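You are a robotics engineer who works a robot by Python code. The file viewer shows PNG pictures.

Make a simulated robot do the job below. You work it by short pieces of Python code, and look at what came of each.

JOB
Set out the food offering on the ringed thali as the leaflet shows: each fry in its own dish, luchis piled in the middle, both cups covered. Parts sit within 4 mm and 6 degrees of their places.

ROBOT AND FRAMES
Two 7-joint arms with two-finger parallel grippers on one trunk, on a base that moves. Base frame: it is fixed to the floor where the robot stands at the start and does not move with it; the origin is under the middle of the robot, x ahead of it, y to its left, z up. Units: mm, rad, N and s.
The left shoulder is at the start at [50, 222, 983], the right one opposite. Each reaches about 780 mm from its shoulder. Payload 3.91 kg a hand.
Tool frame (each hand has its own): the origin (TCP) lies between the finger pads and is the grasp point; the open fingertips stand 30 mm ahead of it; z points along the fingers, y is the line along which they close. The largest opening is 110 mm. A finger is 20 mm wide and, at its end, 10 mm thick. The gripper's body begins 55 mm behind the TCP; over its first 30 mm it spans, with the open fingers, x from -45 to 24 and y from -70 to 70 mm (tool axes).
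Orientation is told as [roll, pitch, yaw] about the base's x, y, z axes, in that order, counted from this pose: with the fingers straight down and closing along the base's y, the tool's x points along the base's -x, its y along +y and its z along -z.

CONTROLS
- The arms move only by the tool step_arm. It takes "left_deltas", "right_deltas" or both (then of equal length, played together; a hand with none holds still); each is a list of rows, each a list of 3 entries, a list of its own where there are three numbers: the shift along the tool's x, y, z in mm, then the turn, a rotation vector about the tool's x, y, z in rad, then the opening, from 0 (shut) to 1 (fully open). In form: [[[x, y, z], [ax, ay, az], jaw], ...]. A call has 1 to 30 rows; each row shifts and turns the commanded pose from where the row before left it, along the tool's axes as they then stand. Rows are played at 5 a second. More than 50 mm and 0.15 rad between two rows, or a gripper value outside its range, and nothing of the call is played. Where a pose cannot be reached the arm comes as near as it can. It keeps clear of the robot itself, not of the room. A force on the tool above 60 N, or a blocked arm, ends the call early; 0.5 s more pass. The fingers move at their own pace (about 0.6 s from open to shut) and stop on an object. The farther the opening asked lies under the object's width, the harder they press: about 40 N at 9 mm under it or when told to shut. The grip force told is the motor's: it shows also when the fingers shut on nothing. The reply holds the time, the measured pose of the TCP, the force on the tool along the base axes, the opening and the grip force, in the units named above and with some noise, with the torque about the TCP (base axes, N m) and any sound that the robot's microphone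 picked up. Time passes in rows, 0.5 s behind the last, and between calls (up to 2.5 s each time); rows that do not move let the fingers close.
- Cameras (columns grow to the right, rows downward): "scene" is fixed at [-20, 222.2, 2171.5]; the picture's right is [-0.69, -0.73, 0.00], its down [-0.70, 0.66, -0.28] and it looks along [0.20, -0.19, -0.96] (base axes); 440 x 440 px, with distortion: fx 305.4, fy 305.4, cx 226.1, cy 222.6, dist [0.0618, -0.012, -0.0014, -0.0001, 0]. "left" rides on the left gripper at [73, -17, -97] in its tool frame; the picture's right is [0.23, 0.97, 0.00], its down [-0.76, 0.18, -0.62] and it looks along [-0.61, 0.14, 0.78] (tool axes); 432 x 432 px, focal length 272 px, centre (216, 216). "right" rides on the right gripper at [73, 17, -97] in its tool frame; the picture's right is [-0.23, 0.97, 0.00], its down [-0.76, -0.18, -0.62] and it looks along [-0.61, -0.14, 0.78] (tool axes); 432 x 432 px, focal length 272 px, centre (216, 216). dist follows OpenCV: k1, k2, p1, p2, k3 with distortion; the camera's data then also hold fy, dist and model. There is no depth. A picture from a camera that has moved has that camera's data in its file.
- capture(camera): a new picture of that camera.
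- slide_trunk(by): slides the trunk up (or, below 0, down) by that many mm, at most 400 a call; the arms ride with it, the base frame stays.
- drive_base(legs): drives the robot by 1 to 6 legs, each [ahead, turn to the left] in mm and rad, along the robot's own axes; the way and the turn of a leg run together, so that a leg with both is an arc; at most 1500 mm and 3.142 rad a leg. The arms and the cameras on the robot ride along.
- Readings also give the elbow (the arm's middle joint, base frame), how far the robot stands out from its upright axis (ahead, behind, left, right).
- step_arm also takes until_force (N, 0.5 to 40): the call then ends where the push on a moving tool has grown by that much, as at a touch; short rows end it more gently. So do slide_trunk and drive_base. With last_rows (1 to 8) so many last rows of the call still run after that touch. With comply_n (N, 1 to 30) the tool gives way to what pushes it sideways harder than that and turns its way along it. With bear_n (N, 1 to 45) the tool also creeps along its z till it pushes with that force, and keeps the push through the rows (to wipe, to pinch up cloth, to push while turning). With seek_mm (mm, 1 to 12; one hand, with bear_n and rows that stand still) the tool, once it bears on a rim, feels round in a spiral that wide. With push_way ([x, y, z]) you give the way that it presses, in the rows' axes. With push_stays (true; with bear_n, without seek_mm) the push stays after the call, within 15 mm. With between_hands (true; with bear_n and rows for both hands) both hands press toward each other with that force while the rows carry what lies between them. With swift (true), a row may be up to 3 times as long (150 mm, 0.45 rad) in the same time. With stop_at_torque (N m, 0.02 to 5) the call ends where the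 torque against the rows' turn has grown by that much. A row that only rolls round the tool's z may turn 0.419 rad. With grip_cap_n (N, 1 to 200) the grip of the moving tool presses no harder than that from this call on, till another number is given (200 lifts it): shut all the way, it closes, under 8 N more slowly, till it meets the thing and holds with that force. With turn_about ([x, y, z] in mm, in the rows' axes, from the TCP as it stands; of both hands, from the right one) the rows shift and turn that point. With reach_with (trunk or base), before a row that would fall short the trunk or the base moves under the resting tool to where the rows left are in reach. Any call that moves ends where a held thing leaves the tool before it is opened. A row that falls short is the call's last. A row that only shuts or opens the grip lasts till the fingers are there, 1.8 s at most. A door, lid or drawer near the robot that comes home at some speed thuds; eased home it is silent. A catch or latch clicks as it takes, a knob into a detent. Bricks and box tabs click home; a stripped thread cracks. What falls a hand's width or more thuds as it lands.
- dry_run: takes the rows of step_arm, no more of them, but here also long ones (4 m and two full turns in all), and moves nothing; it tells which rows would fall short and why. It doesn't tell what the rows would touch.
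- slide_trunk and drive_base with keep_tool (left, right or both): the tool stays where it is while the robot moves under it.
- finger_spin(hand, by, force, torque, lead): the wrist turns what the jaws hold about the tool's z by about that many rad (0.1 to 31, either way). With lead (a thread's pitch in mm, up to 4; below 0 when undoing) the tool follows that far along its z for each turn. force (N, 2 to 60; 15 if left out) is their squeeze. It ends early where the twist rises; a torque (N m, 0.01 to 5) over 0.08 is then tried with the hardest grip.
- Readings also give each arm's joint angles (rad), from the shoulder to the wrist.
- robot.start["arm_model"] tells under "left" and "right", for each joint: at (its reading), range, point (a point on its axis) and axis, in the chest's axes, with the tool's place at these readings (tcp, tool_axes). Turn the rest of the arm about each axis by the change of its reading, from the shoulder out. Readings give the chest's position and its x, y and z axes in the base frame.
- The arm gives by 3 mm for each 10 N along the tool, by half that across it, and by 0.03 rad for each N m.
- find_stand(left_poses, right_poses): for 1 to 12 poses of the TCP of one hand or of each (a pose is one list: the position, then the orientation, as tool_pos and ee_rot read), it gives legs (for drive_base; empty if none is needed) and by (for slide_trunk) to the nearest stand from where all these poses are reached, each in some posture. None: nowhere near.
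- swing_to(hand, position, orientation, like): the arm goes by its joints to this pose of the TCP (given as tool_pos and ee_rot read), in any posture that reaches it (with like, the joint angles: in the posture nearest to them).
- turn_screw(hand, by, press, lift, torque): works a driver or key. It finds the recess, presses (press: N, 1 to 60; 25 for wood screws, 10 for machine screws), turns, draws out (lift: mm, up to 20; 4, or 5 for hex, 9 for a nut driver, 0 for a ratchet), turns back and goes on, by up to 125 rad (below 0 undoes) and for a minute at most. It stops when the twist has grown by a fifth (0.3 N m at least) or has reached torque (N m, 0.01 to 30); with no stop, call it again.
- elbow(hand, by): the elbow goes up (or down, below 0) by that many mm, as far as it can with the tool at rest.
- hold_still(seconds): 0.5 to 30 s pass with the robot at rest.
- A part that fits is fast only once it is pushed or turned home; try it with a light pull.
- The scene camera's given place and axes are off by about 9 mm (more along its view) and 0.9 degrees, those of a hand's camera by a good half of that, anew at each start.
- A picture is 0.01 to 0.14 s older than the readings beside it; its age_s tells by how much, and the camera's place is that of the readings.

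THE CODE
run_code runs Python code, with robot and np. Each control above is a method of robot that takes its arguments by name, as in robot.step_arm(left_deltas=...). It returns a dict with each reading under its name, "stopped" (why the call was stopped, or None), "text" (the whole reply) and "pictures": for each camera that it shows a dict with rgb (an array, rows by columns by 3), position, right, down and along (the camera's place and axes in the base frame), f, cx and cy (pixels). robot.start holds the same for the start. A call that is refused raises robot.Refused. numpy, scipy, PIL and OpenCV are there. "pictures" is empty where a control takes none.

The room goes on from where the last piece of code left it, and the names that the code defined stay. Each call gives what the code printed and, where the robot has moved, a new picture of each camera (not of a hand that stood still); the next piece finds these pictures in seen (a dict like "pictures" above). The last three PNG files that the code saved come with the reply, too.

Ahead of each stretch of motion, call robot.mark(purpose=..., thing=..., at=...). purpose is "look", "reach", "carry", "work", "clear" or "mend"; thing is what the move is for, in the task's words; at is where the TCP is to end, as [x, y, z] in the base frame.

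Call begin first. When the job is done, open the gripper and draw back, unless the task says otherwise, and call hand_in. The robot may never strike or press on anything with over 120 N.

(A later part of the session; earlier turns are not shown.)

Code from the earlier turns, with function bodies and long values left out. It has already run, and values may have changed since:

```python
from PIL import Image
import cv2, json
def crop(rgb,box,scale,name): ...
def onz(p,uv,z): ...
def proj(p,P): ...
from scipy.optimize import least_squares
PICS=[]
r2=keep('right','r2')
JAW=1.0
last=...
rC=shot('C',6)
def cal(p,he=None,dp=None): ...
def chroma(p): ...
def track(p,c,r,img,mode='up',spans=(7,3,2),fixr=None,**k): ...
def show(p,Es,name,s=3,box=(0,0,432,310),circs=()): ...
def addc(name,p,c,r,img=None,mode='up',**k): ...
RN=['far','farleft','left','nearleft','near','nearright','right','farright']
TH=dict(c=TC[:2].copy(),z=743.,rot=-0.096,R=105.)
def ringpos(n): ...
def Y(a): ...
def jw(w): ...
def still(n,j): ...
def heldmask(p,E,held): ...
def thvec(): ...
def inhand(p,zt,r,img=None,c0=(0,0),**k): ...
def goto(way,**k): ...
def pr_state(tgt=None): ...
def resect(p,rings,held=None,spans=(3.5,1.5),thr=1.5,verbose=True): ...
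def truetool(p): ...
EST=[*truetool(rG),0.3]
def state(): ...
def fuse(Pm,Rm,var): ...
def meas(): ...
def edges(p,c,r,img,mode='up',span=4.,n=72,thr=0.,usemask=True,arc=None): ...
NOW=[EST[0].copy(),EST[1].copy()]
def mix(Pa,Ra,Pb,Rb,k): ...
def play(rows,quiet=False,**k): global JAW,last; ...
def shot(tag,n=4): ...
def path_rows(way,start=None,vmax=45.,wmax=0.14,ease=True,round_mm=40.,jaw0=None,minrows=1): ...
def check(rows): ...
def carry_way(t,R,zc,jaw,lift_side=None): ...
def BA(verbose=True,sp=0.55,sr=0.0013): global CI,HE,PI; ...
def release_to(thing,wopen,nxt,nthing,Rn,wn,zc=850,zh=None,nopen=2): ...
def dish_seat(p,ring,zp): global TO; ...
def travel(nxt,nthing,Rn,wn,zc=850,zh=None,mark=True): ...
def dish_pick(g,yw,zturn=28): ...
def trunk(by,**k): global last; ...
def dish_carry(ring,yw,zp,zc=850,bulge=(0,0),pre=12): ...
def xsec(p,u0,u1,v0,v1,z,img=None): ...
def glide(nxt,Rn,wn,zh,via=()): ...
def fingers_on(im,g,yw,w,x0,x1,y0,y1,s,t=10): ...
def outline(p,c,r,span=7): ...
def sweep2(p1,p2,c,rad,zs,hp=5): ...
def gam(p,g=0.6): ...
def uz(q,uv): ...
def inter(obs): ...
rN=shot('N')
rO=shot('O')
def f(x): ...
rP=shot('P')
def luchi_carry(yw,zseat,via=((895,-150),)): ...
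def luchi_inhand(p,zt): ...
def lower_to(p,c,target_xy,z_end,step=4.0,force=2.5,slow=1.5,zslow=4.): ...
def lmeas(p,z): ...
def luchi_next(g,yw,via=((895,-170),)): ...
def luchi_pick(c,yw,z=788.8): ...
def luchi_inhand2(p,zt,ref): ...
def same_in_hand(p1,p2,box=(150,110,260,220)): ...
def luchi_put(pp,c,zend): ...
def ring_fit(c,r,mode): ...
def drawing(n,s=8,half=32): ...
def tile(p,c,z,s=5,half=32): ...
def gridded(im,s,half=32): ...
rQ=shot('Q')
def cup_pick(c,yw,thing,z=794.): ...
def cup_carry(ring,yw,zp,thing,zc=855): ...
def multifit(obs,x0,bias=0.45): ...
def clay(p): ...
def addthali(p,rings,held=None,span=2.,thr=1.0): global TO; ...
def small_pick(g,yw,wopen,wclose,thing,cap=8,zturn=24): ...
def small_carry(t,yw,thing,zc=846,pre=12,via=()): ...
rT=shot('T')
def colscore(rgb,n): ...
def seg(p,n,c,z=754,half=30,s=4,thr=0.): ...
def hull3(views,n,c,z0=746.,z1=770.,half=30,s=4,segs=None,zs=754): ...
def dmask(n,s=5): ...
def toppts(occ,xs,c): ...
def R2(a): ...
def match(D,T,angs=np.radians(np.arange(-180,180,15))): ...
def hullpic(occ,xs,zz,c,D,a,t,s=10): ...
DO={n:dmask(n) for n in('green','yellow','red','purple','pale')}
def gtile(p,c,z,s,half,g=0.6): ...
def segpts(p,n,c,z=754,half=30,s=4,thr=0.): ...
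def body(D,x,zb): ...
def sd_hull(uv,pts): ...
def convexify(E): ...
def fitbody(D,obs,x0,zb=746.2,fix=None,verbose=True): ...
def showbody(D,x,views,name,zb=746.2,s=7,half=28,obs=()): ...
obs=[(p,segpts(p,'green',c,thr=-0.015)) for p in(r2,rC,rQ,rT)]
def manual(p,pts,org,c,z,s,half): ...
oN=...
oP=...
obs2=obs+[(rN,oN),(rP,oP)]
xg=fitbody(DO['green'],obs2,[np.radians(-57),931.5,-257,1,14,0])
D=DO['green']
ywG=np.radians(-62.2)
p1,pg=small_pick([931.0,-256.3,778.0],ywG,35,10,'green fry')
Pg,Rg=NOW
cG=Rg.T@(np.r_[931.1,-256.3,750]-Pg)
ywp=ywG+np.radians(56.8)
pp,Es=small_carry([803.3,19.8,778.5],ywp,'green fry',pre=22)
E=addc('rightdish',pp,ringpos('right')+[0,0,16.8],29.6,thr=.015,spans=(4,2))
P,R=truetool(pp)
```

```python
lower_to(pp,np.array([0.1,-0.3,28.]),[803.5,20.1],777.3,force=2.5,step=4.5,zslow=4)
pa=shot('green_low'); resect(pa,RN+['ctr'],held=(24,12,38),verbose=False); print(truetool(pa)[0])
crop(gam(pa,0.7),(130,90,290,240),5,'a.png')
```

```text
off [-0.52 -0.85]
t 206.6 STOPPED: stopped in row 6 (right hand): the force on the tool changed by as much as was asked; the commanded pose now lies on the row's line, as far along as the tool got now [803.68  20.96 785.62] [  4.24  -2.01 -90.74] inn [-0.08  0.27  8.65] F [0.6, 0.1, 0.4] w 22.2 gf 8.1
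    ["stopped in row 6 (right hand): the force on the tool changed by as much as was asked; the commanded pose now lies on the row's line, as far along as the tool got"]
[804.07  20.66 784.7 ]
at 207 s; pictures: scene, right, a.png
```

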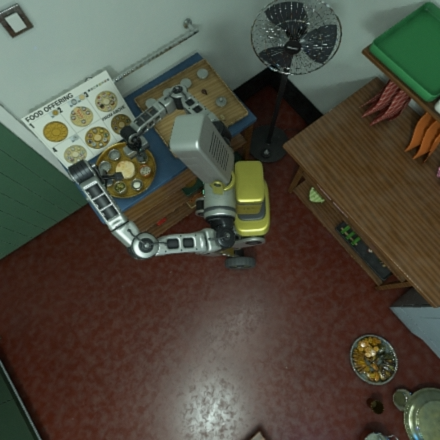

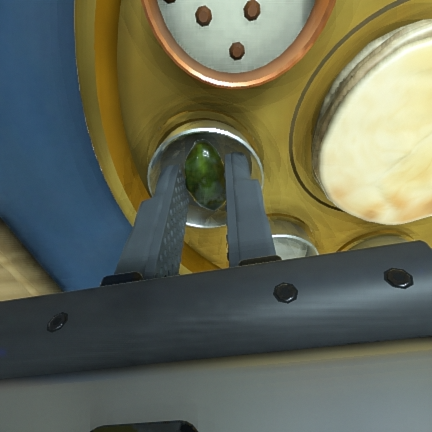

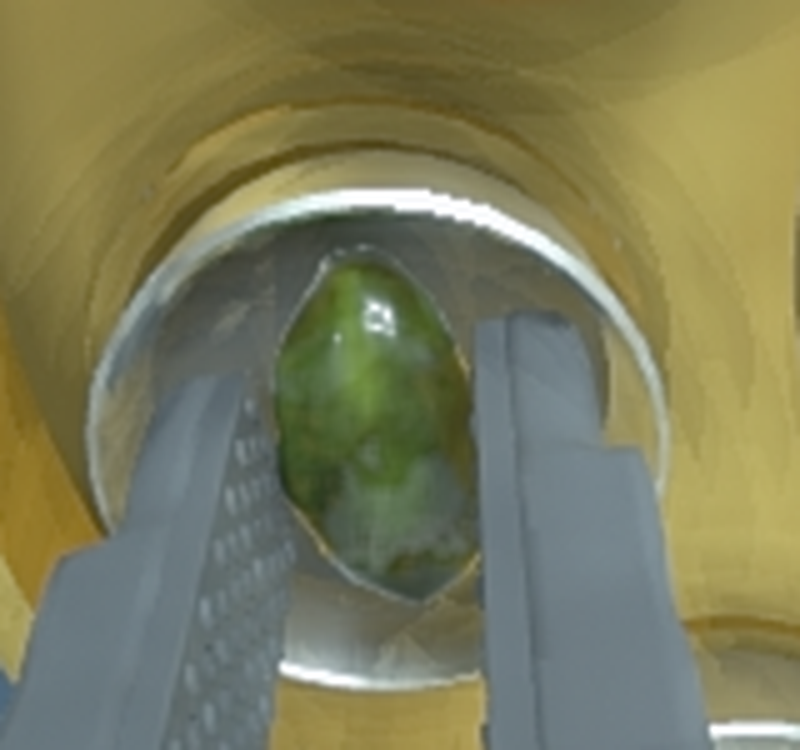

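```python
E,c,r,e=track(pa,[803.5,20.1,761.5],29.6,chroma(pa),thr=.015,spans=(4,2)); print('dish',c,r,len(E),'tool',truetool(pa)[0])
print(last['right_moment'])
play([[[0,0,1.2],[0,0,0],JAW]]*6,until_force=3,quiet=True); print(last['right_moment'])
pa2=shot('green_low2'); resect(pa2,RN+['ctr'],held=(24,12,38),verbose=False)
E,c,r,e=track(pa2,[803.5,20.1,761.5],29.6,chroma(pa2),thr=.015,spans=(4,2)); print('dish',c,r,len(E),'tool',truetool(pa2)[0])
crop(gam(pa2,0.7),(130,90,290,240),5,'a.png')
```

```text
dish [805.25  20.39 761.5 ] 30.123752179286356 31 tool [804.07  20.66 784.7 ]
[0.0, -0.01, 0.02]
t 208.2 STOPPED: stopped in row 5 (right hand): the force on the tool changed by as much as was asked; the commanded pose now lies on the row's line, as far along as the tool got now [803.3   20.76 782.31] [  4.66   0.9  -89.47] inn [-0.4  -0.23  3.89] F [0.4, -0.4, 0.0] w 22.2 gf 7.5
    ["stopped in row 5 (right hand): the force on the tool changed by as much as was asked; the commanded pose now lies on the row's line, as far along as the tool got"]
[0.0, 0.01, 0.06]
dish [804.17  20.19 761.5 ] 29.665915576018353 29 tool [803.57  20.32 782.05]
at 208 s; pictures: scene, right, a.png
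```

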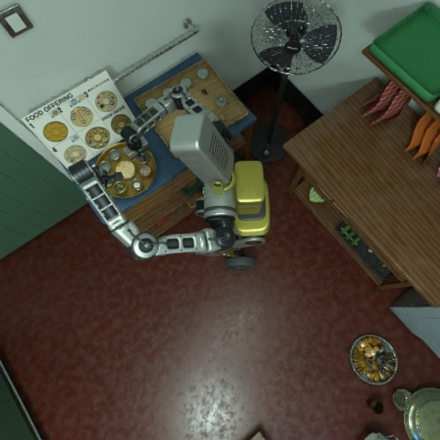

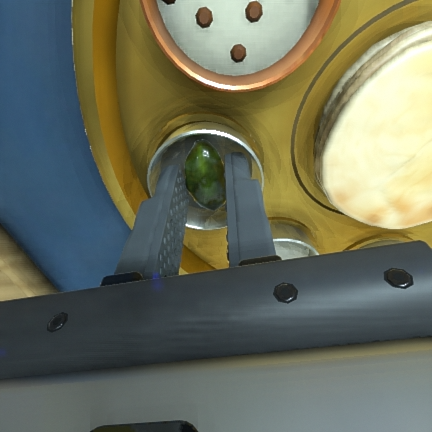

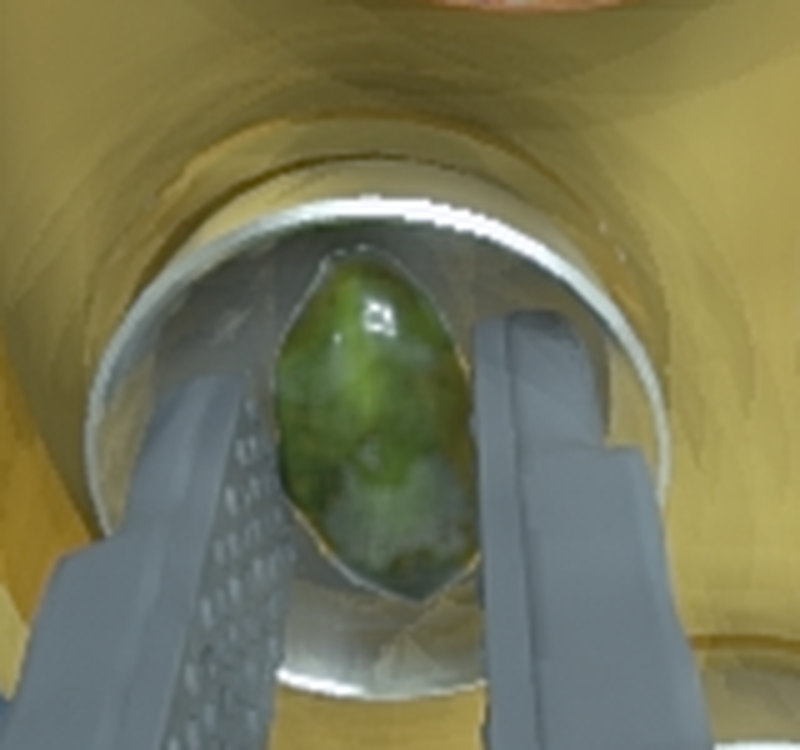

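```python
p0,Rs=state(); robot.mark(purpose='clear',thing='green fry',at=np.round(p0+[0,0,60]).tolist())
play(still(2,jw(25.6)),quiet=True)
pb=shot('green_rel'); resect(pb,RN+['ctr'],held=(24,12,38),verbose=False)
E,c,r,e=track(pb,[803.5,20.1,761.5],29.6,chroma(pb),thr=.015,spans=(4,2)); print('dish',c,r,len(E),'tool',truetool(pb)[0])
Image.fromarray(np.hstack([np.array(Image.fromarray(gam(p,0.7)).crop((135,95,280,240)).resize((700,700),Image.LANCZOS)) for p in(pa2,pb)])).save('a.png')
```

```text
t 208.7  now [803.99  21.21 782.26] [  3.37   0.64 -89.53] inn [ 1.16  0.76 -0.09] F [-0.8, -1.1, 0.5] w 23.5 gf 0.0
dish [804.58  20.09 761.5 ] 29.73311290144024 29 tool [804.03  20.38 782.13]
at 209 s; pictures: scene, a.png
```

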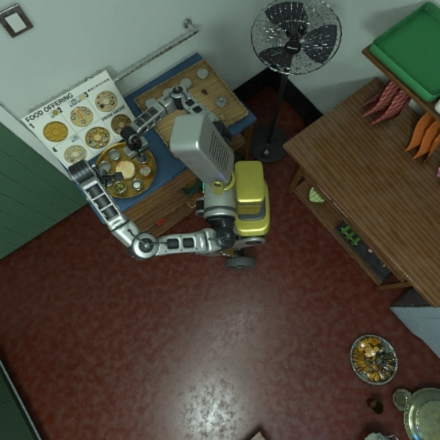

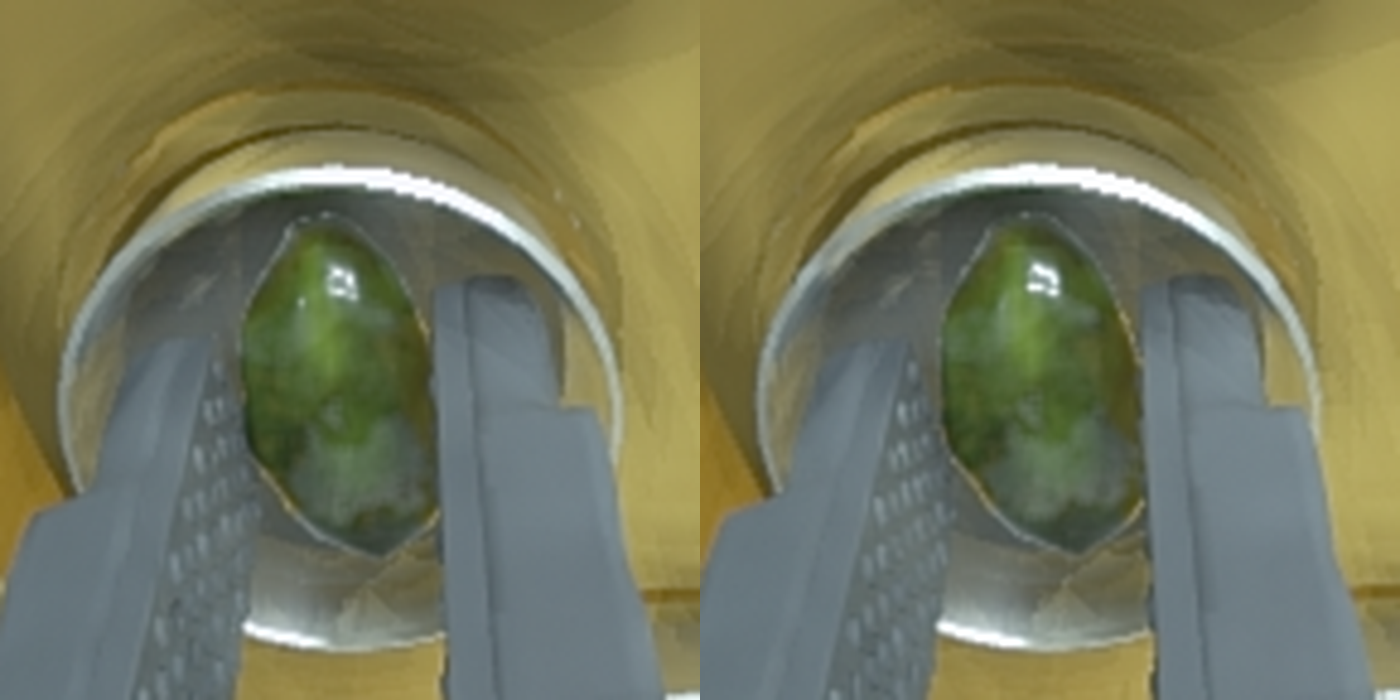

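```python
last=robot.hold_still(seconds=0.5); print(last['t'],last['right_width'],last['right_finger_force'],last['right_force'],last['right_moment'])
pb2=shot('green_rel2')
Image.fromarray(np.hstack([np.array(Image.fromarray(gam(p,0.7)).crop((135,95,280,240)).resize((700,700),Image.LANCZOS)) for p in(pb,pb2)])).save('a.png')
```

```text
209.2 23.6 0.2 [-1.1, -3.0, 1.0] [-0.12, 0.05, 0.03]
at 209 s; pictures: scene, a.png
```

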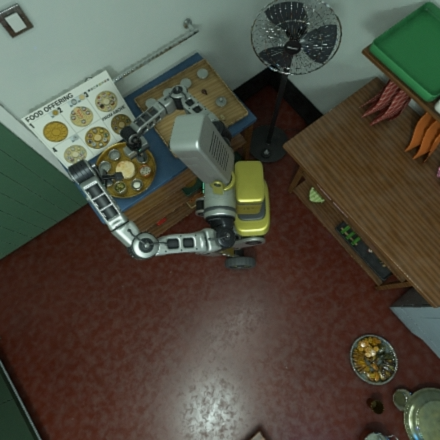

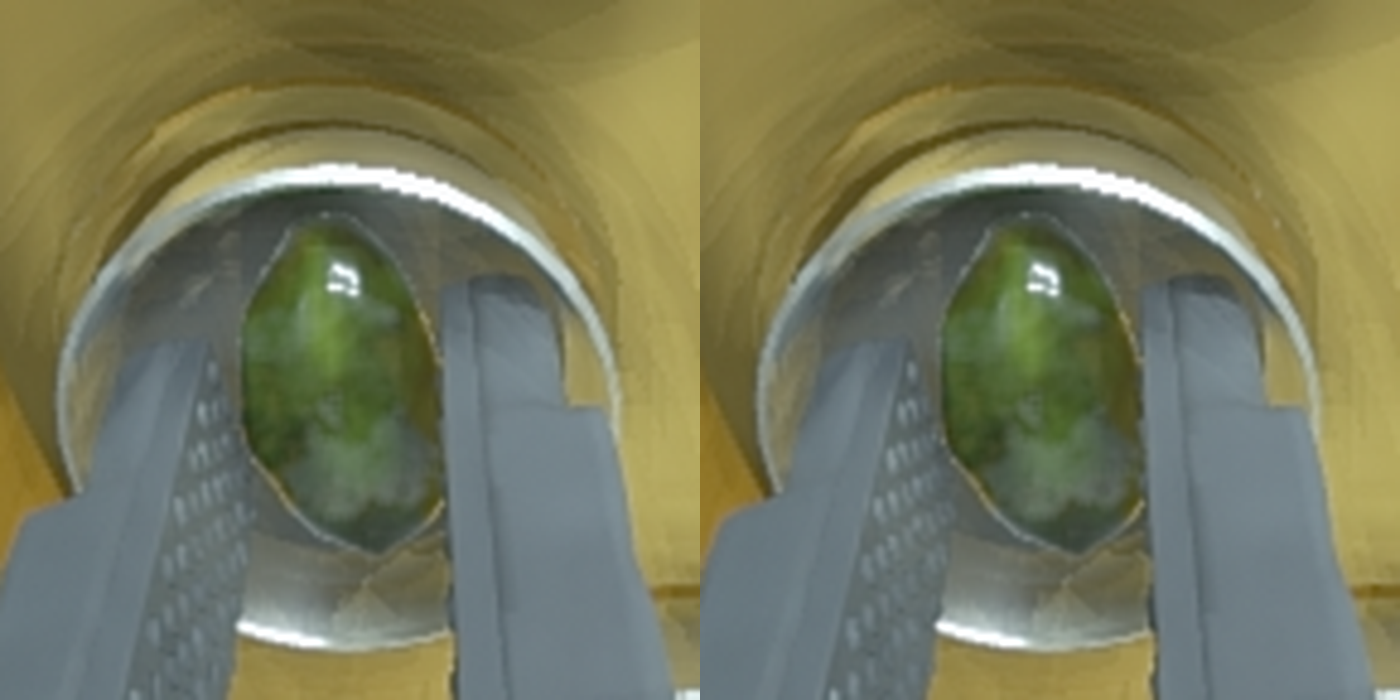

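```python
robot.mark(purpose='mend',thing='green fry',at=[804,20,792])
play(still(2,jw(10)),grip_cap_n=8,quiet=True)
P=truetool(pb)[0]; p0,Rs=state()
rows,_=path_rows([(p0+[803.6-P[0],20.4-P[1],792.6-P[2]],Rs,JAW)],vmax=4,ease=False); play(rows,quiet=True)
pc=shot('green_up'); resect(pc,RN+['ctr'],held=(24,12,38),verbose=False)
E,c,r,e=track(pc,[803.5,20.1,761.5],29.6,chroma(pc),thr=.015,spans=(4,2)); print('dish',c,r,len(E),'tool',truetool(pc)[0])
Image.fromarray(np.hstack([np.array(Image.fromarray(gam(p,0.7)).crop((135,95,280,240)).resize((700,700),Image.LANCZOS)) for p in(pa2,pc)])).save('a.png')
```

```text
t 210.0  now [803.49  21.23 782.33] [  2.05   0.78 -90.24] inn [0.33 0.78 0.03] F [0.4, -2.1, 0.2] w 22.2 gf 6.7
t 210.9  now [802.86  21.87 792.91] [  2.82   0.73 -89.63] inn [-0.01  1.84  0.21] F [0.0, -0.5, -0.4] w 22.4 gf 6.6
dish [803.8   20.47 761.5 ] 29.537944192026426 34 tool [803.35  21.14 791.85]
at 211 s; pictures: scene, right, a.png
```

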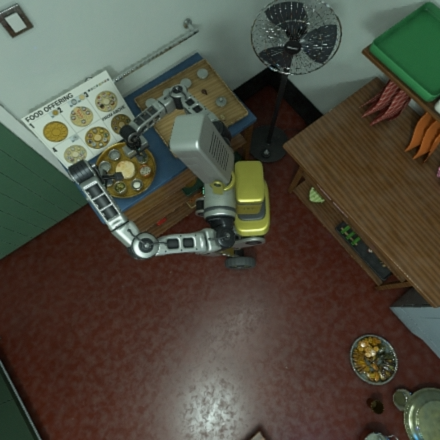

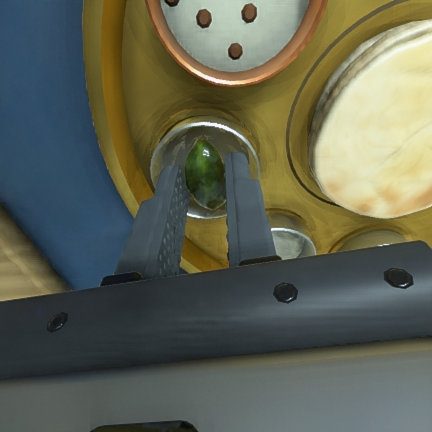

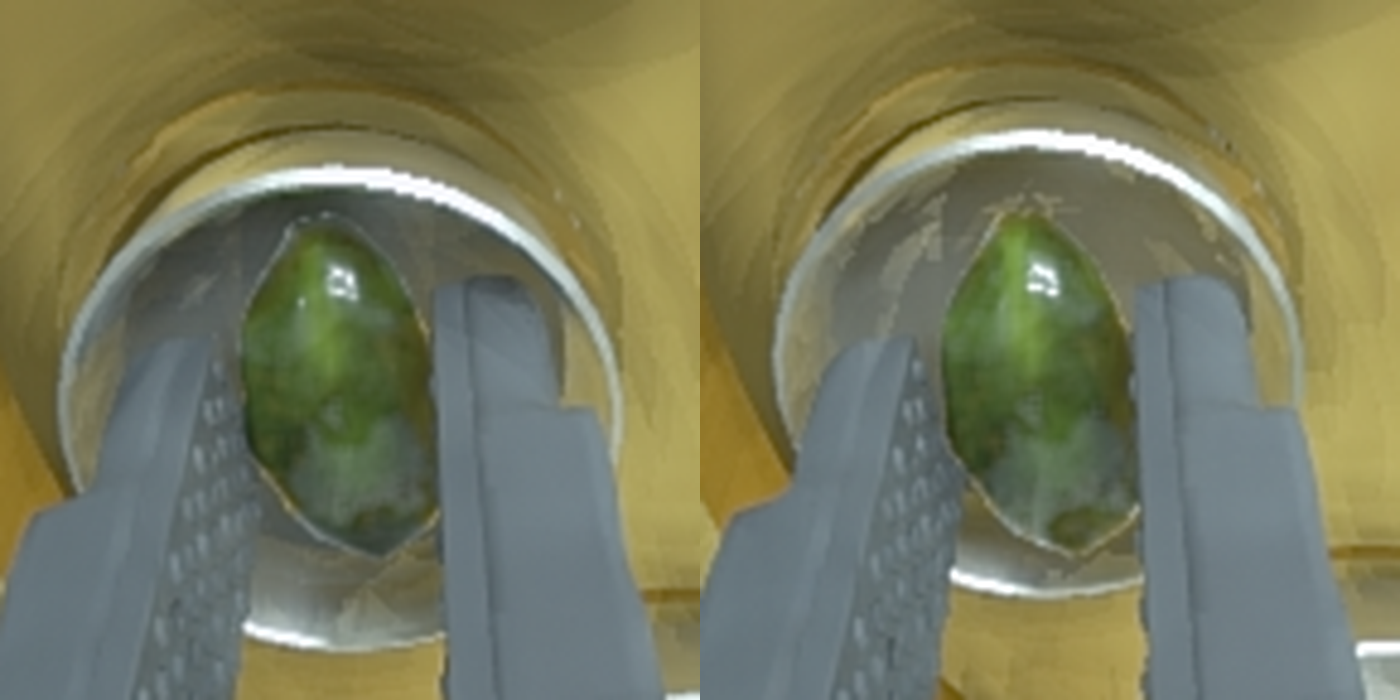

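```python
import inspect
print([(i,p.get('tag')) for i,p in enumerate(PICS)])
PT={p.get('tag'):p for p in PICS}
print(NOW[0],EST[0],JAW)
vs=[rT,rN,rO,rC,r2,PT['green fry_open']]
ims=[gtile(p,(966,-201),754,6,32) for p in vs]
Image.fromarray(np.vstack([np.hstack(ims[:3]),np.hstack(ims[3:])])).save('y.png')
Image.fromarray(np.hstack([drawing('farright',6),drawing('farleft',6),drawing('left',6),drawing('far',6)])).save('d.png')
```

```text
[(0, 'l0'), (1, 'r0'), (2, 'l1'), (3, 'r1'), (4, 'r2'), (5, 'l2'), (6, 'A'), (7, 'B'), (8, 'C'), (9, 'D'), (10, 'E'), (11, 'F'), (12, 'G'), (13, 'H'), (14, 'I'), (15, 'farright_pre'), (16, 'farright_seat'), (17, 't'), (18, 'J'), (19, 'far_pre'), (20, 'far_seat'), (21, 'K'), (22, 'K2'), (23, 'farleft_pre'), (24, 'farleft_seat'), (25, 'lift4'), (26, 'L'), (27, 'near_pre'), (28, 'near_seat'), (29, 'M'), (30, 'left_pre'), (31, 'left_seat'), (32, 'N'), (33, 'O'), (34, 'P'), (35, 'luchi_pre'), (36, 'luchi1_seat'), (37, 'luchi1_open'), (38, 'Lhover'), (39, 'Lgrip'), (40, 'luchi_pre'), (41, 'luchi_open'), (42, 'Lhover'), (43, 'Lgrip'), (44, 'luchi_pre'), (45, 'luchi_open'), (46, 'Lhover'), (47, 'Lgrip'), (48, 'luchi_pre'), (49, 'luchi_open'), (50, 'Q'), (51, 'cupgrip'), (52, 'nearleft_pre'), (53, 'cupS_seat'), (54, 'R'), (55, 'cupgrip'), (56, 'nearright_pre'), (57, 'cupT_seat'), (58, 'S'), (59, 'sweet_open'), (60, 'sweet_grip'), (61, 'sweet_pre'), (62, 'sweet_low'), (63, 'sweet_rel'), (64, 'T'), (65, 'green fry_open'), (66, 'green fry_grip'), (67, 'green fry_pre'), (68, 'green_low'), (69, 'green_low2'), (70, 'green_rel'), (71, 'green_rel2'), (72, 'green_up')]
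[802.86  21.87 792.91] [802.86  21.23 792.84] 0.09090909090909091
at 211 s; pictures: y.png, d.png
```

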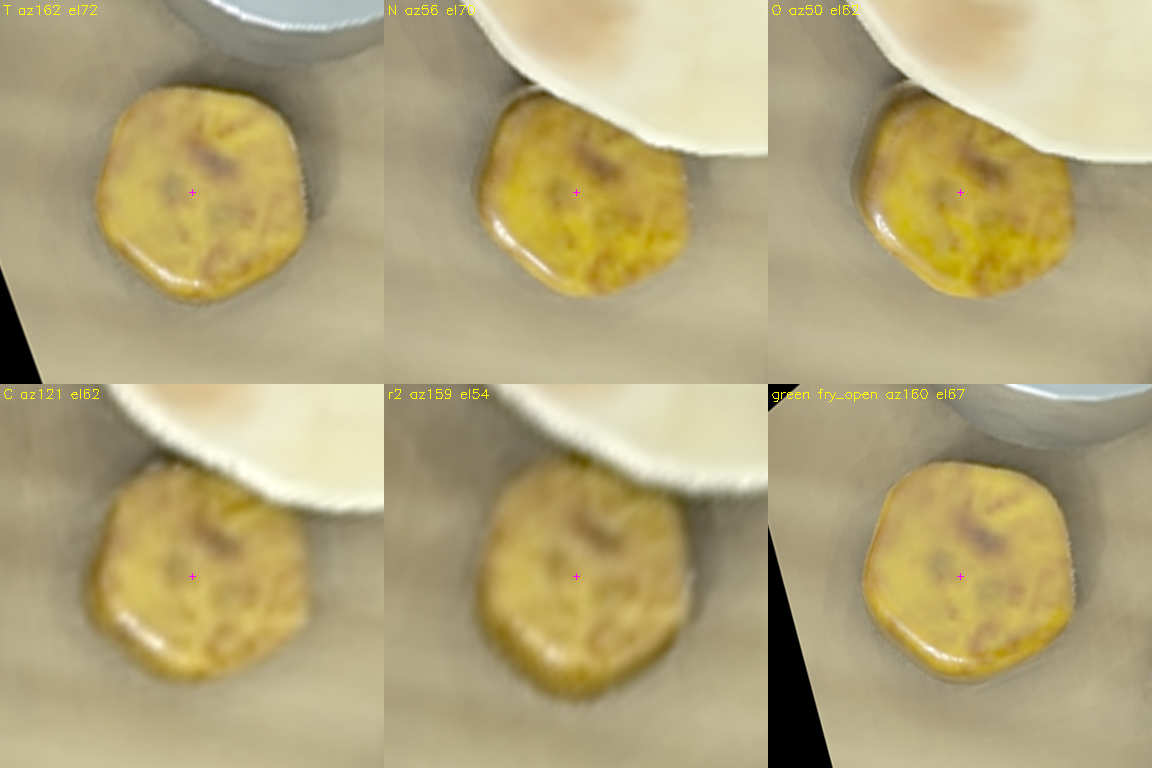

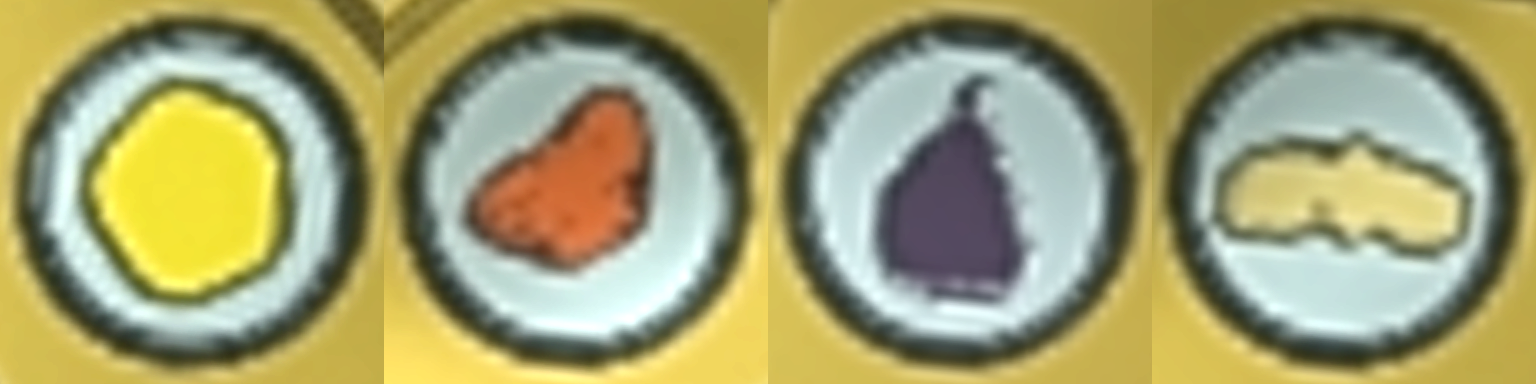

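```python
gO=PT['green fry_open']
obsY=[(p,segpts(p,'yellow',(966,-202))) for p in (rT,gO)]
for p,E in obsY:
    T=onz(cal(p),E,753)[:,:2]
    print(p['tag'],len(E),[(round(a,2),round(b,1),np.round(c,1)) for a,b,c in match(DO['yellow'],T)[:7]])
print(DO['yellow'].mean(0), len(DO['yellow']))
# radial profiles
import numpy as np
def radial(P,c):
    d=P-c; a=np.arctan2(d[:,1],d[:,0]); r=np.hypot(*d.T); o=np.argsort(a); g=np.radians(np.arange(-180,180,5))
    return np.interp(g,a[o],r[o],period=2*np.pi)
def cen(P):
    m=cv2.moments(cv2.convexHull(P.astype(np.float32))); return np.array([m['m10'],m['m01']])/m['m00']
rD_=radial(DO['yellow'],cen(DO['yellow'])); print('draw cen',cen(DO['yellow']),rD_.mean())
F=np.fft.rfft(rD_); print('draw',[(k,round(2*abs(F[k])/72,2),round(np.degrees(np.angle(F[k]))/k,1)) for k in range(1,9)])
for p,E in obsY:
    T=onz(cal(p),E,753)[:,:2]; r=radial(T,cen(T)); F=np.fft.rfft(r); print(p['tag'],cen(T),r.mean(),[(k,round(2*abs(F[k])/72,2),round(np.degrees(np.angle(F[k]))/k,1)) for k in range(1,9)])
    cc=[np.corrcoef(np.roll(rD_,k),r)[0,1] for k in range(72)]; print([(k*5,round(cc[k],2)) for k in np.argsort(cc)[::-1][:8]])
```

```text
T 103 [(np.float64(0.68), np.float64(14.4), array([ 966.5, -202.9])), (np.float64(0.71), np.float64(-133.1), array([ 965.9, -202.6])), (np.float64(0.74), np.float64(-123.1), array([ 965.9, -202.6])), (np.float64(0.78), np.float64(163.8), array([ 966.1, -202.4])), (np.float64(0.8), np.float64(28.2), array([ 966.4, -202.9])), (np.float64(0.81), np.float64(-0.4), array([ 966.3, -202.9])), (np.float64(0.84), np.float64(153.0), array([ 966.1, -202.5]))]
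green fry_open 102 [(np.float64(0.55), np.float64(-135.2), array([ 967. , -202.6])), (np.float64(0.58), np.float64(14.5), array([ 967.5, -202.8])), (np.float64(0.6), np.float64(-124.9), array([ 967. , -202.6])), (np.float64(0.65), np.float64(-142.9), array([ 967. , -202.5])), (np.float64(0.67), np.float64(26.0), array([ 967.5, -202.8])), (np.float64(0.7), np.float64(2.9), array([ 967.3, -202.9])), (np.float64(0.7), np.float64(165.1), array([ 967.2, -202.3]))]
[-0.08  0.12] 120
draw cen [-0.16  0.22] 17.787178769620184
draw [(1, np.float64(0.02), np.float64(53.2)), (2, np.float64(0.45), np.float64(3.2)), (3, np.float64(0.18), np.float64(-43.2)), (4, np.float64(0.29), np.float64(9.8)), (5, np.float64(0.56), np.float64(19.0)), (6, np.float64(0.11), np.float64(-11.6)), (7, np.float64(0.03), np.float64(-24.5)), (8, np.float64(0.05), np.float64(-14.4))]
T [ 966.31 -202.71] 17.594975775680762 [(1, np.float64(0.12), np.float64(31.5)), (2, np.float64(0.61), np.float64(-14.1)), (3, np.float64(0.48), np.float64(-42.5)), (4, np.float64(0.23), np.float64(31.0)), (5, np.float64(0.46), np.float64(2.7)), (6, np.float64(0.28), np.float64(9.4)), (7, np.float64(0.13), np.float64(-12.1)), (8, np.float64(0.03), np.float64(-14.6))]
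[(np.int64(15), np.float64(0.61)), (np.int64(10), np.float64(0.59)), (np.int64(20), np.float64(0.57)), (np.int64(230), np.float64(0.57)), (np.int64(225), np.float64(0.53)), (np.int64(235), np.float64(0.52)), (np.int64(5), np.float64(0.5)), (np.int64(25), np.float64(0.48))]
green fry_open [ 967.33 -202.65] 17.692482260685015 [(1, np.float64(0.04), np.float64(10.2)), (2, np.float64(0.47), np.float64(-19.8)), (3, np.float64(0.18), np.float64(-47.7)), (4, np.float64(0.21), np.float64(44.7)), (5, np.float64(0.53), np.float64(5.5)), (6, np.float64(0.23), np.float64(10.4)), (7, np.float64(0.13), np.float64(-12.1)), (8, np.float64(0.11), np.float64(13.9))]
[(np.int64(230), np.float64(0.73)), (np.int64(225), np.float64(0.73)), (np.int64(15), np.float64(0.66)), (np.int64(20), np.float64(0.64)), (np.int64(235), np.float64(0.64)), (np.int64(220), np.float64(0.63)), (np.int64(10), np.float64(0.6)), (np.int64(25), np.float64(0.54))]
at 211 s; pictures: none, as the robot has not moved
```

```python
from scipy.ndimage import map_coordinates, gaussian_filter1d
def rad_edge(p,c,z,score,r0=13,r1=23,n=120):
    an=np.linspace(-np.pi,np.pi,n,endpoint=False); rs=np.arange(r0,r1,0.05); out=[]
    for a in an:
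        P=np.stack([c[0]+rs*np.cos(a),c[1]+rs*np.sin(a),np.full(len(rs),z)],1); uv=proj(cal(p),P)
        v=map_coordinates(score,[uv[:,1],uv[:,0]],order=3); g=-gaussian_filter1d(v,5,order=1); k=np.argmax(g[10:-10])+10; out.append(P[k])
    return np.array(out)
def ysc(p):
    f=p['rgbf']+4; return np.log((f[...,0]+f[...,1])/2)-np.log(f[...,2])
obsY=[]
for p in (rT,gO):
    P=rad_edge(p,(966.8,-202.7),753,ysc(p)); obsY.append((p,proj(cal(p),P)))
for p in (rN,rO):
    P=rad_edge(p,(965,-202.2),753,ysc(p)); a=np.degrees(np.arctan2(P[:,1]+202.2,P[:,0]-965)); k=(a>45)|(a<-85); obsY.append((p,proj(cal(p),P[k])))
res=[]
for a0 in np.radians([14,-58,-133,86,160]):
    x=fitbody(DO['yellow'],obsY[:2],[a0,966.5,-202.7,8,11,-0.3]); res.append(x)
showbody(DO['yellow'],res[0],[rT,gO,rN],'a.png',obs=obsY)
showbody(DO['yellow'],res[2],[rT,gO,rN],'b.png',obs=obsY)
im=drawing('farright',14,28); P=DO['yellow']
for x,y in P: cv2.circle(im,(int((28-y)*14),int((28-x)*14)),1,(255,0,0),-1)
Image.fromarray(im).save('c.png')
```

```text
a 16.8 deg t [ 967.16 -202.92] ze,zt,grow [ 8.18 11.   -0.17] rms 0.63
a -53.4 deg t [ 967.09 -203.15] ze,zt,grow [ 8.11 11.   -0.22] rms 0.69
a -132.3 deg t [ 966.1  -202.59] ze,zt,grow [10.23 11.   -0.56] rms 0.54
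a 88.5 deg t [ 966.97 -202.91] ze,zt,grow [ 8.59 11.   -0.27] rms 0.70
a 156.1 deg t [ 966.75 -202.35] ze,zt,grow [ 8.59 14.8  -0.25] rms 0.64
at 211 s; pictures: a.png, b.png, c.png
```

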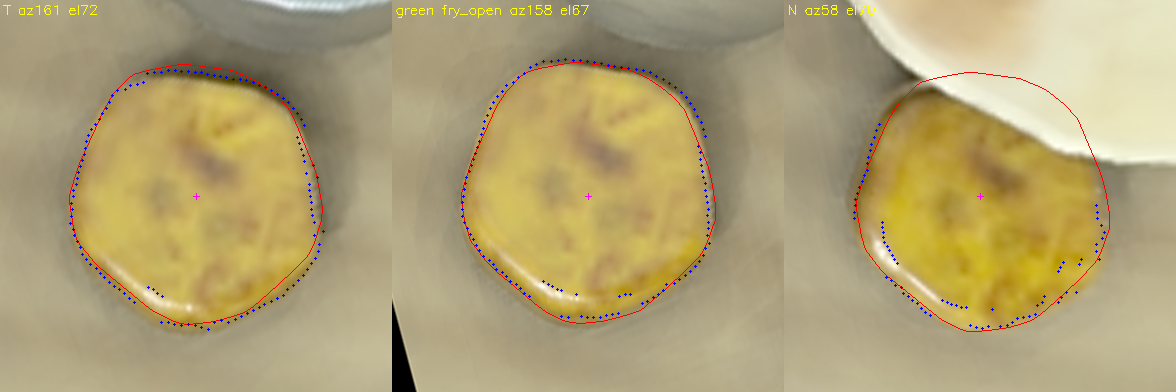

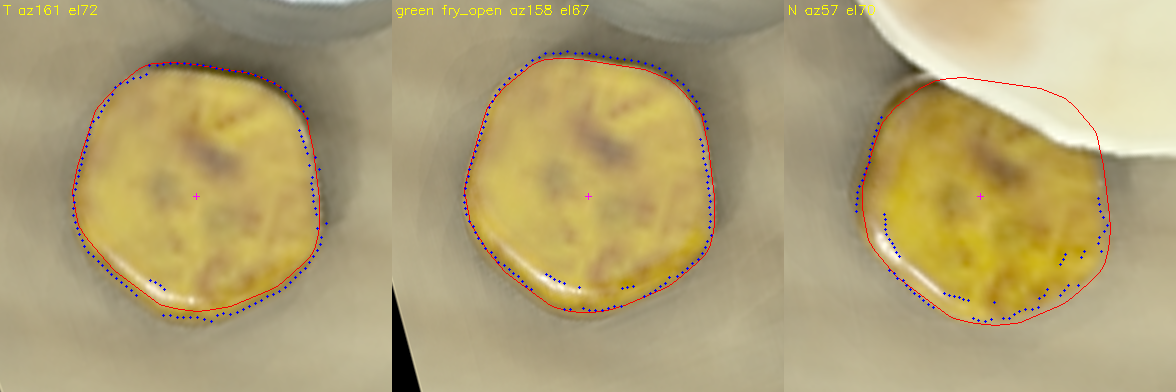

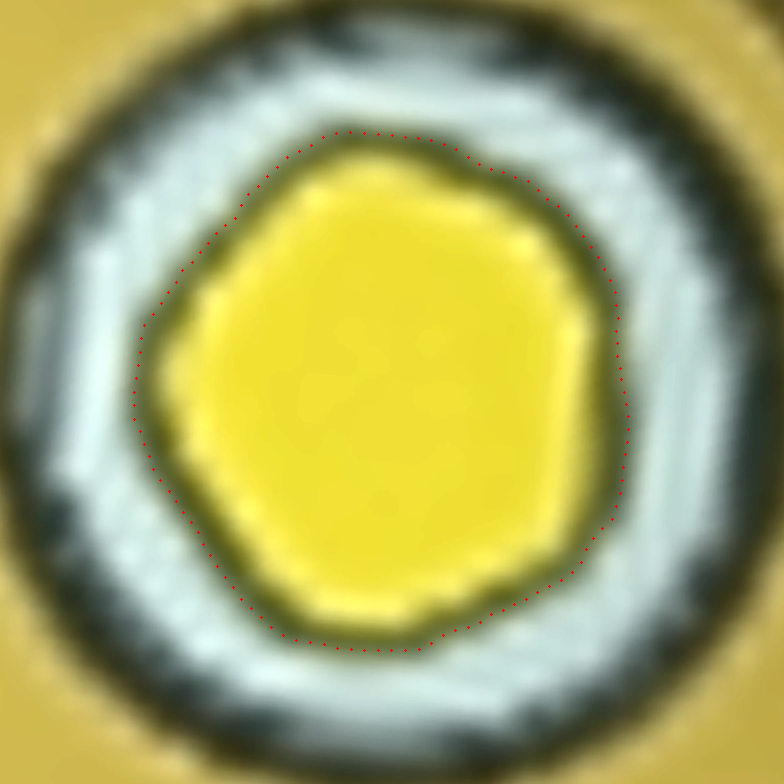

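```python
cY=(966.8,-202.7)
ims=[gtile(p,cY,753,14,24,g=1.0) for p in (rT,gO)]
Image.fromarray(np.hstack(ims)).save('a.png')
# drawn dark line
im=drawing('farright',14,28).astype(float); L=im.mean(2); an=np.linspace(-np.pi,np.pi,120,endpoint=False); rs=np.arange(13,22,.05); out=[]
for a in an:
    v=map_coordinates(L,[(28-rs*np.cos(a))*14-.5,(28-rs*np.sin(a))*14-.5],order=1); r=rs[np.argmin(gaussian_filter1d(v,6))]; out.append([r*np.cos(a),r*np.sin(a)])
DY=np.array(out); print(cen(DY))
r=radial(DY,cen(DY)); F=np.fft.rfft(r); print(r.mean(),[(k,round(2*abs(F[k])/72,2),round(np.degrees(np.angle(F[k]))/k,1)) for k in range(1,9)])
def rot_im(im,a): 
    M=cv2.getRotationMatrix2D((im.shape[1]/2,im.shape[0]/2),a,1); return cv2.warpAffine(im,M,im.shape[1::-1])
d=drawing('farright',14,24)
Image.fromarray(np.hstack([rot_im(d,15),rot_im(d,-133)])).save('b.png')
```

```text
[-0.15  0.23]
16.988140603770944 [(1, np.float64(0.02), np.float64(74.6)), (2, np.float64(0.53), np.float64(-0.1)), (3, np.float64(0.18), np.float64(-38.3)), (4, np.float64(0.29), np.float64(9.4)), (5, np.float64(0.59), np.float64(19.5)), (6, np.float64(0.12), np.float64(-6.8)), (7, np.float64(0.02), np.float64(-25.6)), (8, np.float64(0.03), np.float64(-9.4))]
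at 211 s; pictures: a.png, b.png
```

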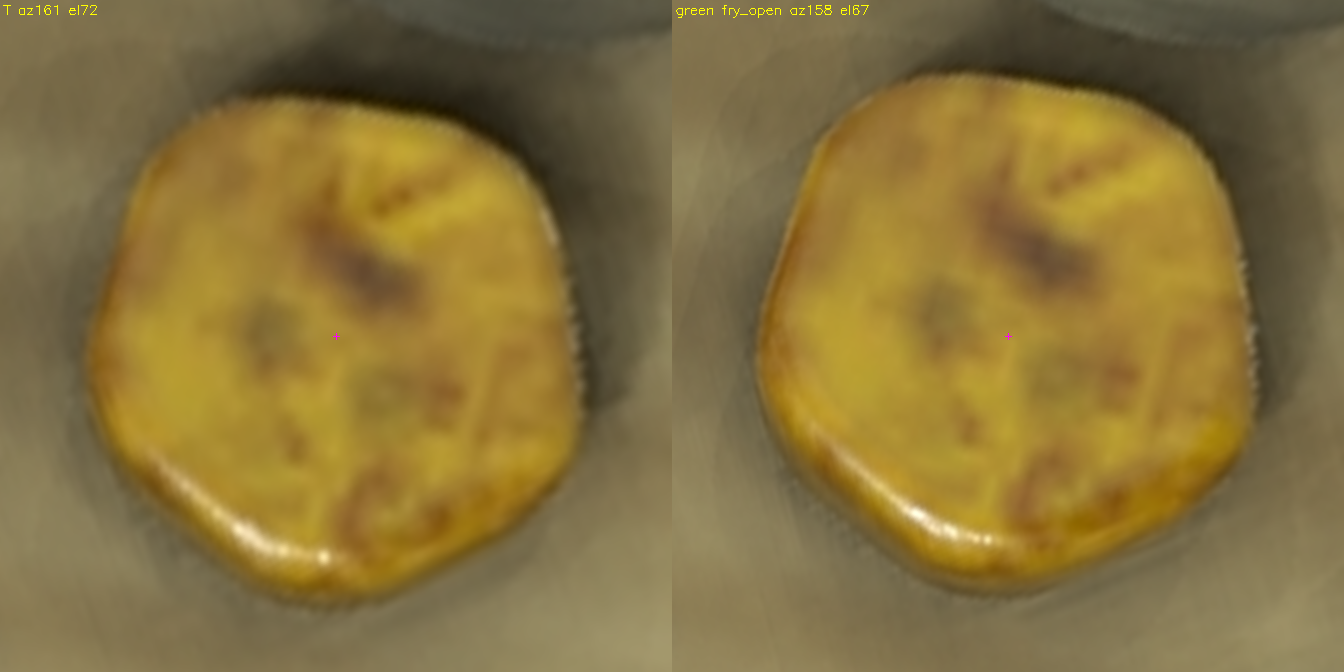

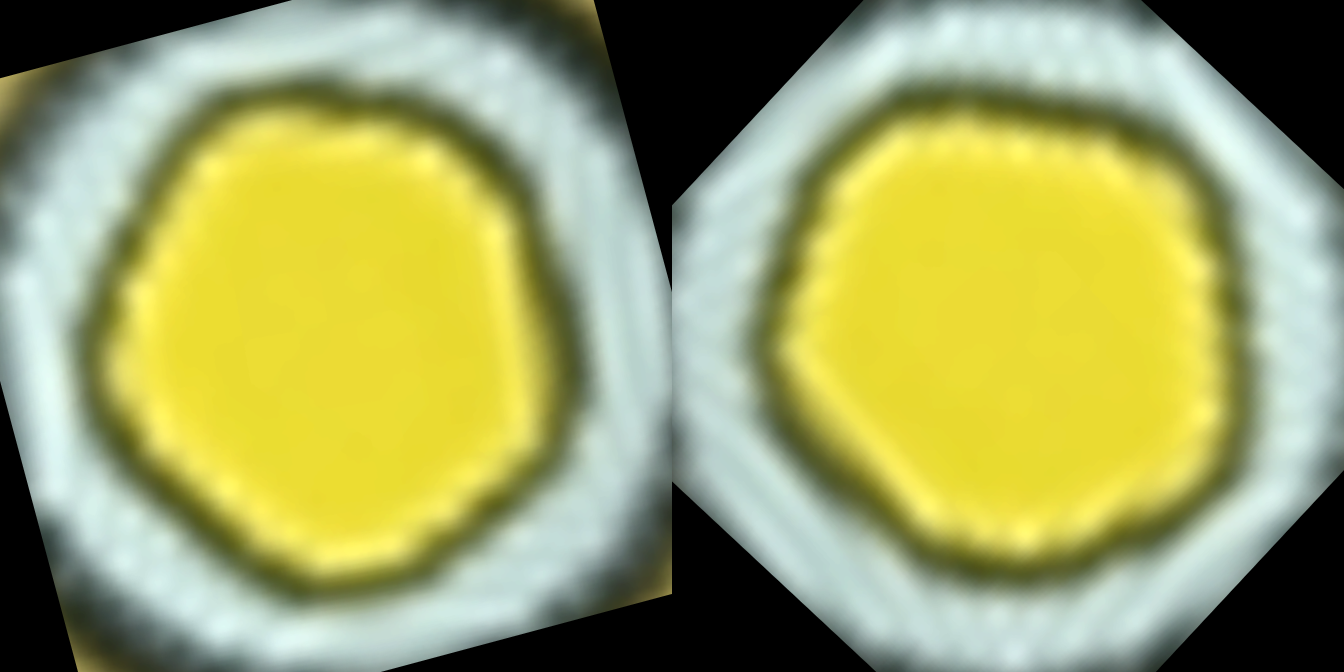

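```python
pT=[(280,97),(240,99),(200,113),(165,140),(140,175),(122,225),(105,285),(90,340),(88,385),(100,430),(125,472),(170,515),(215,552),(265,588),(310,602),(360,599),(410,582),(470,552),(525,518),(565,475),(580,430),(580,370),(572,305),(560,245),(540,190),(505,148),(455,118),(400,108),(340,100)]
pG=[(950,73),(910,80),(870,98),(835,125),(812,160),(793,210),(773,270),(760,325),(758,375),(770,420),(795,465),(840,510),(885,548),(935,583),(985,596),(1035,592),(1090,570),(1150,538),(1205,502),(1240,460),(1255,415),(1254,350),(1247,285),(1233,220),(1212,165),(1175,122),(1125,98),(1070,88),(1010,77)]
obsY=[(rT,manual(rT,pT,(0,0),cY,753,14,24)),(gO,manual(gO,pG,(672,0),cY,753,14,24))]
def prism(D,a,t,z0,z1,grow):
    Dn=D*(1+grow/np.linalg.norm(D,axis=1,keepdims=True)); Q=Dn@R2(a).T+t
    return np.vstack([np.c_[Q,np.full(len(Q),z)] for z in (z0,z1)])
DYs=DY.copy()
for a0 in np.radians([14,-58,-133,86,160]):
    def f(x):
        r=[]
        for k,(p,E) in enumerate(obsY):
            P=prism(DYs,x[0],x[1+2*k:3+2*k],753-x[5]/2,753+x[5]/2,x[6]); q=cal(p); r.append(sd_hull(proj(q,P),E)*np.linalg.norm(P[0]-q['position'])/272)
        return np.concatenate(r)
    s=least_squares(f,[a0,966.5,-202.7,967,-202.7,6,0],jac=lambda y:np.stack([(f(y+d)-f(y-d))/(2*d.sum()) for d in np.diag([.004,.08,.08,.08,.08,.1,.05])],1))
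    print('a %.1f'%np.degrees(s.x[0]),s.x[1:],'rms %.3f'%np.sqrt(np.mean(s.fun**2)))
```

```text
a 17.9 [ 966.53 -202.98  967.44 -202.87   -0.52    0.98] rms 0.530
a -53.6 [ 966.36 -203.16  967.29 -203.1    -0.04    1.07] rms 0.802
a -130.8 [ 965.67 -202.6   966.41 -202.49    7.43    0.08] rms 0.228
a 80.7 [ 966.11 -202.56  966.82 -202.49    9.45   -0.17] rms 0.742
a 161.4 [ 966.4  -202.56  967.32 -202.47   -0.      1.09] rms 0.653
at 211 s; pictures: none, as the robot has not moved
```

```python
aY=np.radians(-130.8); cY=np.array([965.9,-202.55])
Q=DYs@R2(aY).T
def width(Q,ang,hw=10):
    u=np.array([np.cos(ang),np.sin(ang)]); v=np.array([-u[1],u[0]]); k=abs(Q@v)<hw; a=Q[k]@u; l=Q[k]@v
    return a.max()-a.min(),(a.max()+a.min())/2,l[a.argmax()],l[a.argmin()]
for d in range(0,180,6): print(d,np.round(width(Q,np.radians(d)),2))
p0,Rs=state()
robot.mark(purpose='clear',thing='green fry',at=np.round(np.r_[p0[:2],846]).tolist())
play(still(3,jw(25.8)),quiet=True)
p=shot('green_rel3'); crop(gam(p,0.7),(110,70,330,290),4,'a.png')
crop(gam(PT['green_up'],0.7),(110,70,330,290),4,'b.png')
```

```text
0 [33.89 -0.01  3.97 -1.25]
6 [34.37  0.14  3.12 -0.36]
12 [34.71  0.36  4.16  1.43]
18 [35.05  0.53  2.28 -0.36]
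24 [35.14  0.63  1.34  1.42]
30 [35.42  0.53 -0.57 -3.09]
36 [35.55  0.36 -1.52 -2.2 ]
42 [35.61  0.19 -0.57 -3.17]
48 [35.81 -0.01  0.37 -3.22]
54 [35.99 -0.15 -0.56 -1.33]
60 [35.88 -0.25 -1.49 -0.38]
66 [35.57 -0.35 -3.33  1.52]
72 [34.87 -0.44 -5.13  3.41]
78 [34.44 -0.27  1.25  2.4 ]
84 [34.51  0.07  3.12  3.28]
90 [34.31  0.4   1.29  5.06]
96 [33.9   0.64 -0.55  3.11]
102 [34.01  0.48 -1.47 -2.09]
108 [33.9   0.29 -3.29 -4.84]
114 [34.18  0.   -0.54 -4.01]
120 [34.35 -0.23 -2.32 -2.2 ]
126 [34.3  -0.45 -3.19 -1.29]
132 [33.97 -0.67 -4.01 -1.3 ]
138 [33.67 -0.86 -3.92 -0.37]
144 [33.53 -0.87  4.62  1.48]
150 [33.73 -0.57  2.93  2.39]
156 [33.61 -0.29  2.09  4.2 ]
162 [33.59 -0.15  0.35  1.42]
168 [33.4   0.    1.23  3.19]
174 [33.23  0.18  0.35 -5.72]
t 211.7  now [802.86  22.   792.93] [  2.52   0.71 -89.67] inn [-0.01  1.28  0.16] F [0.5, -1.1, -0.4] w 25.8 gf 0.0
at 212 s; pictures: scene, right, a.png, b.png
```

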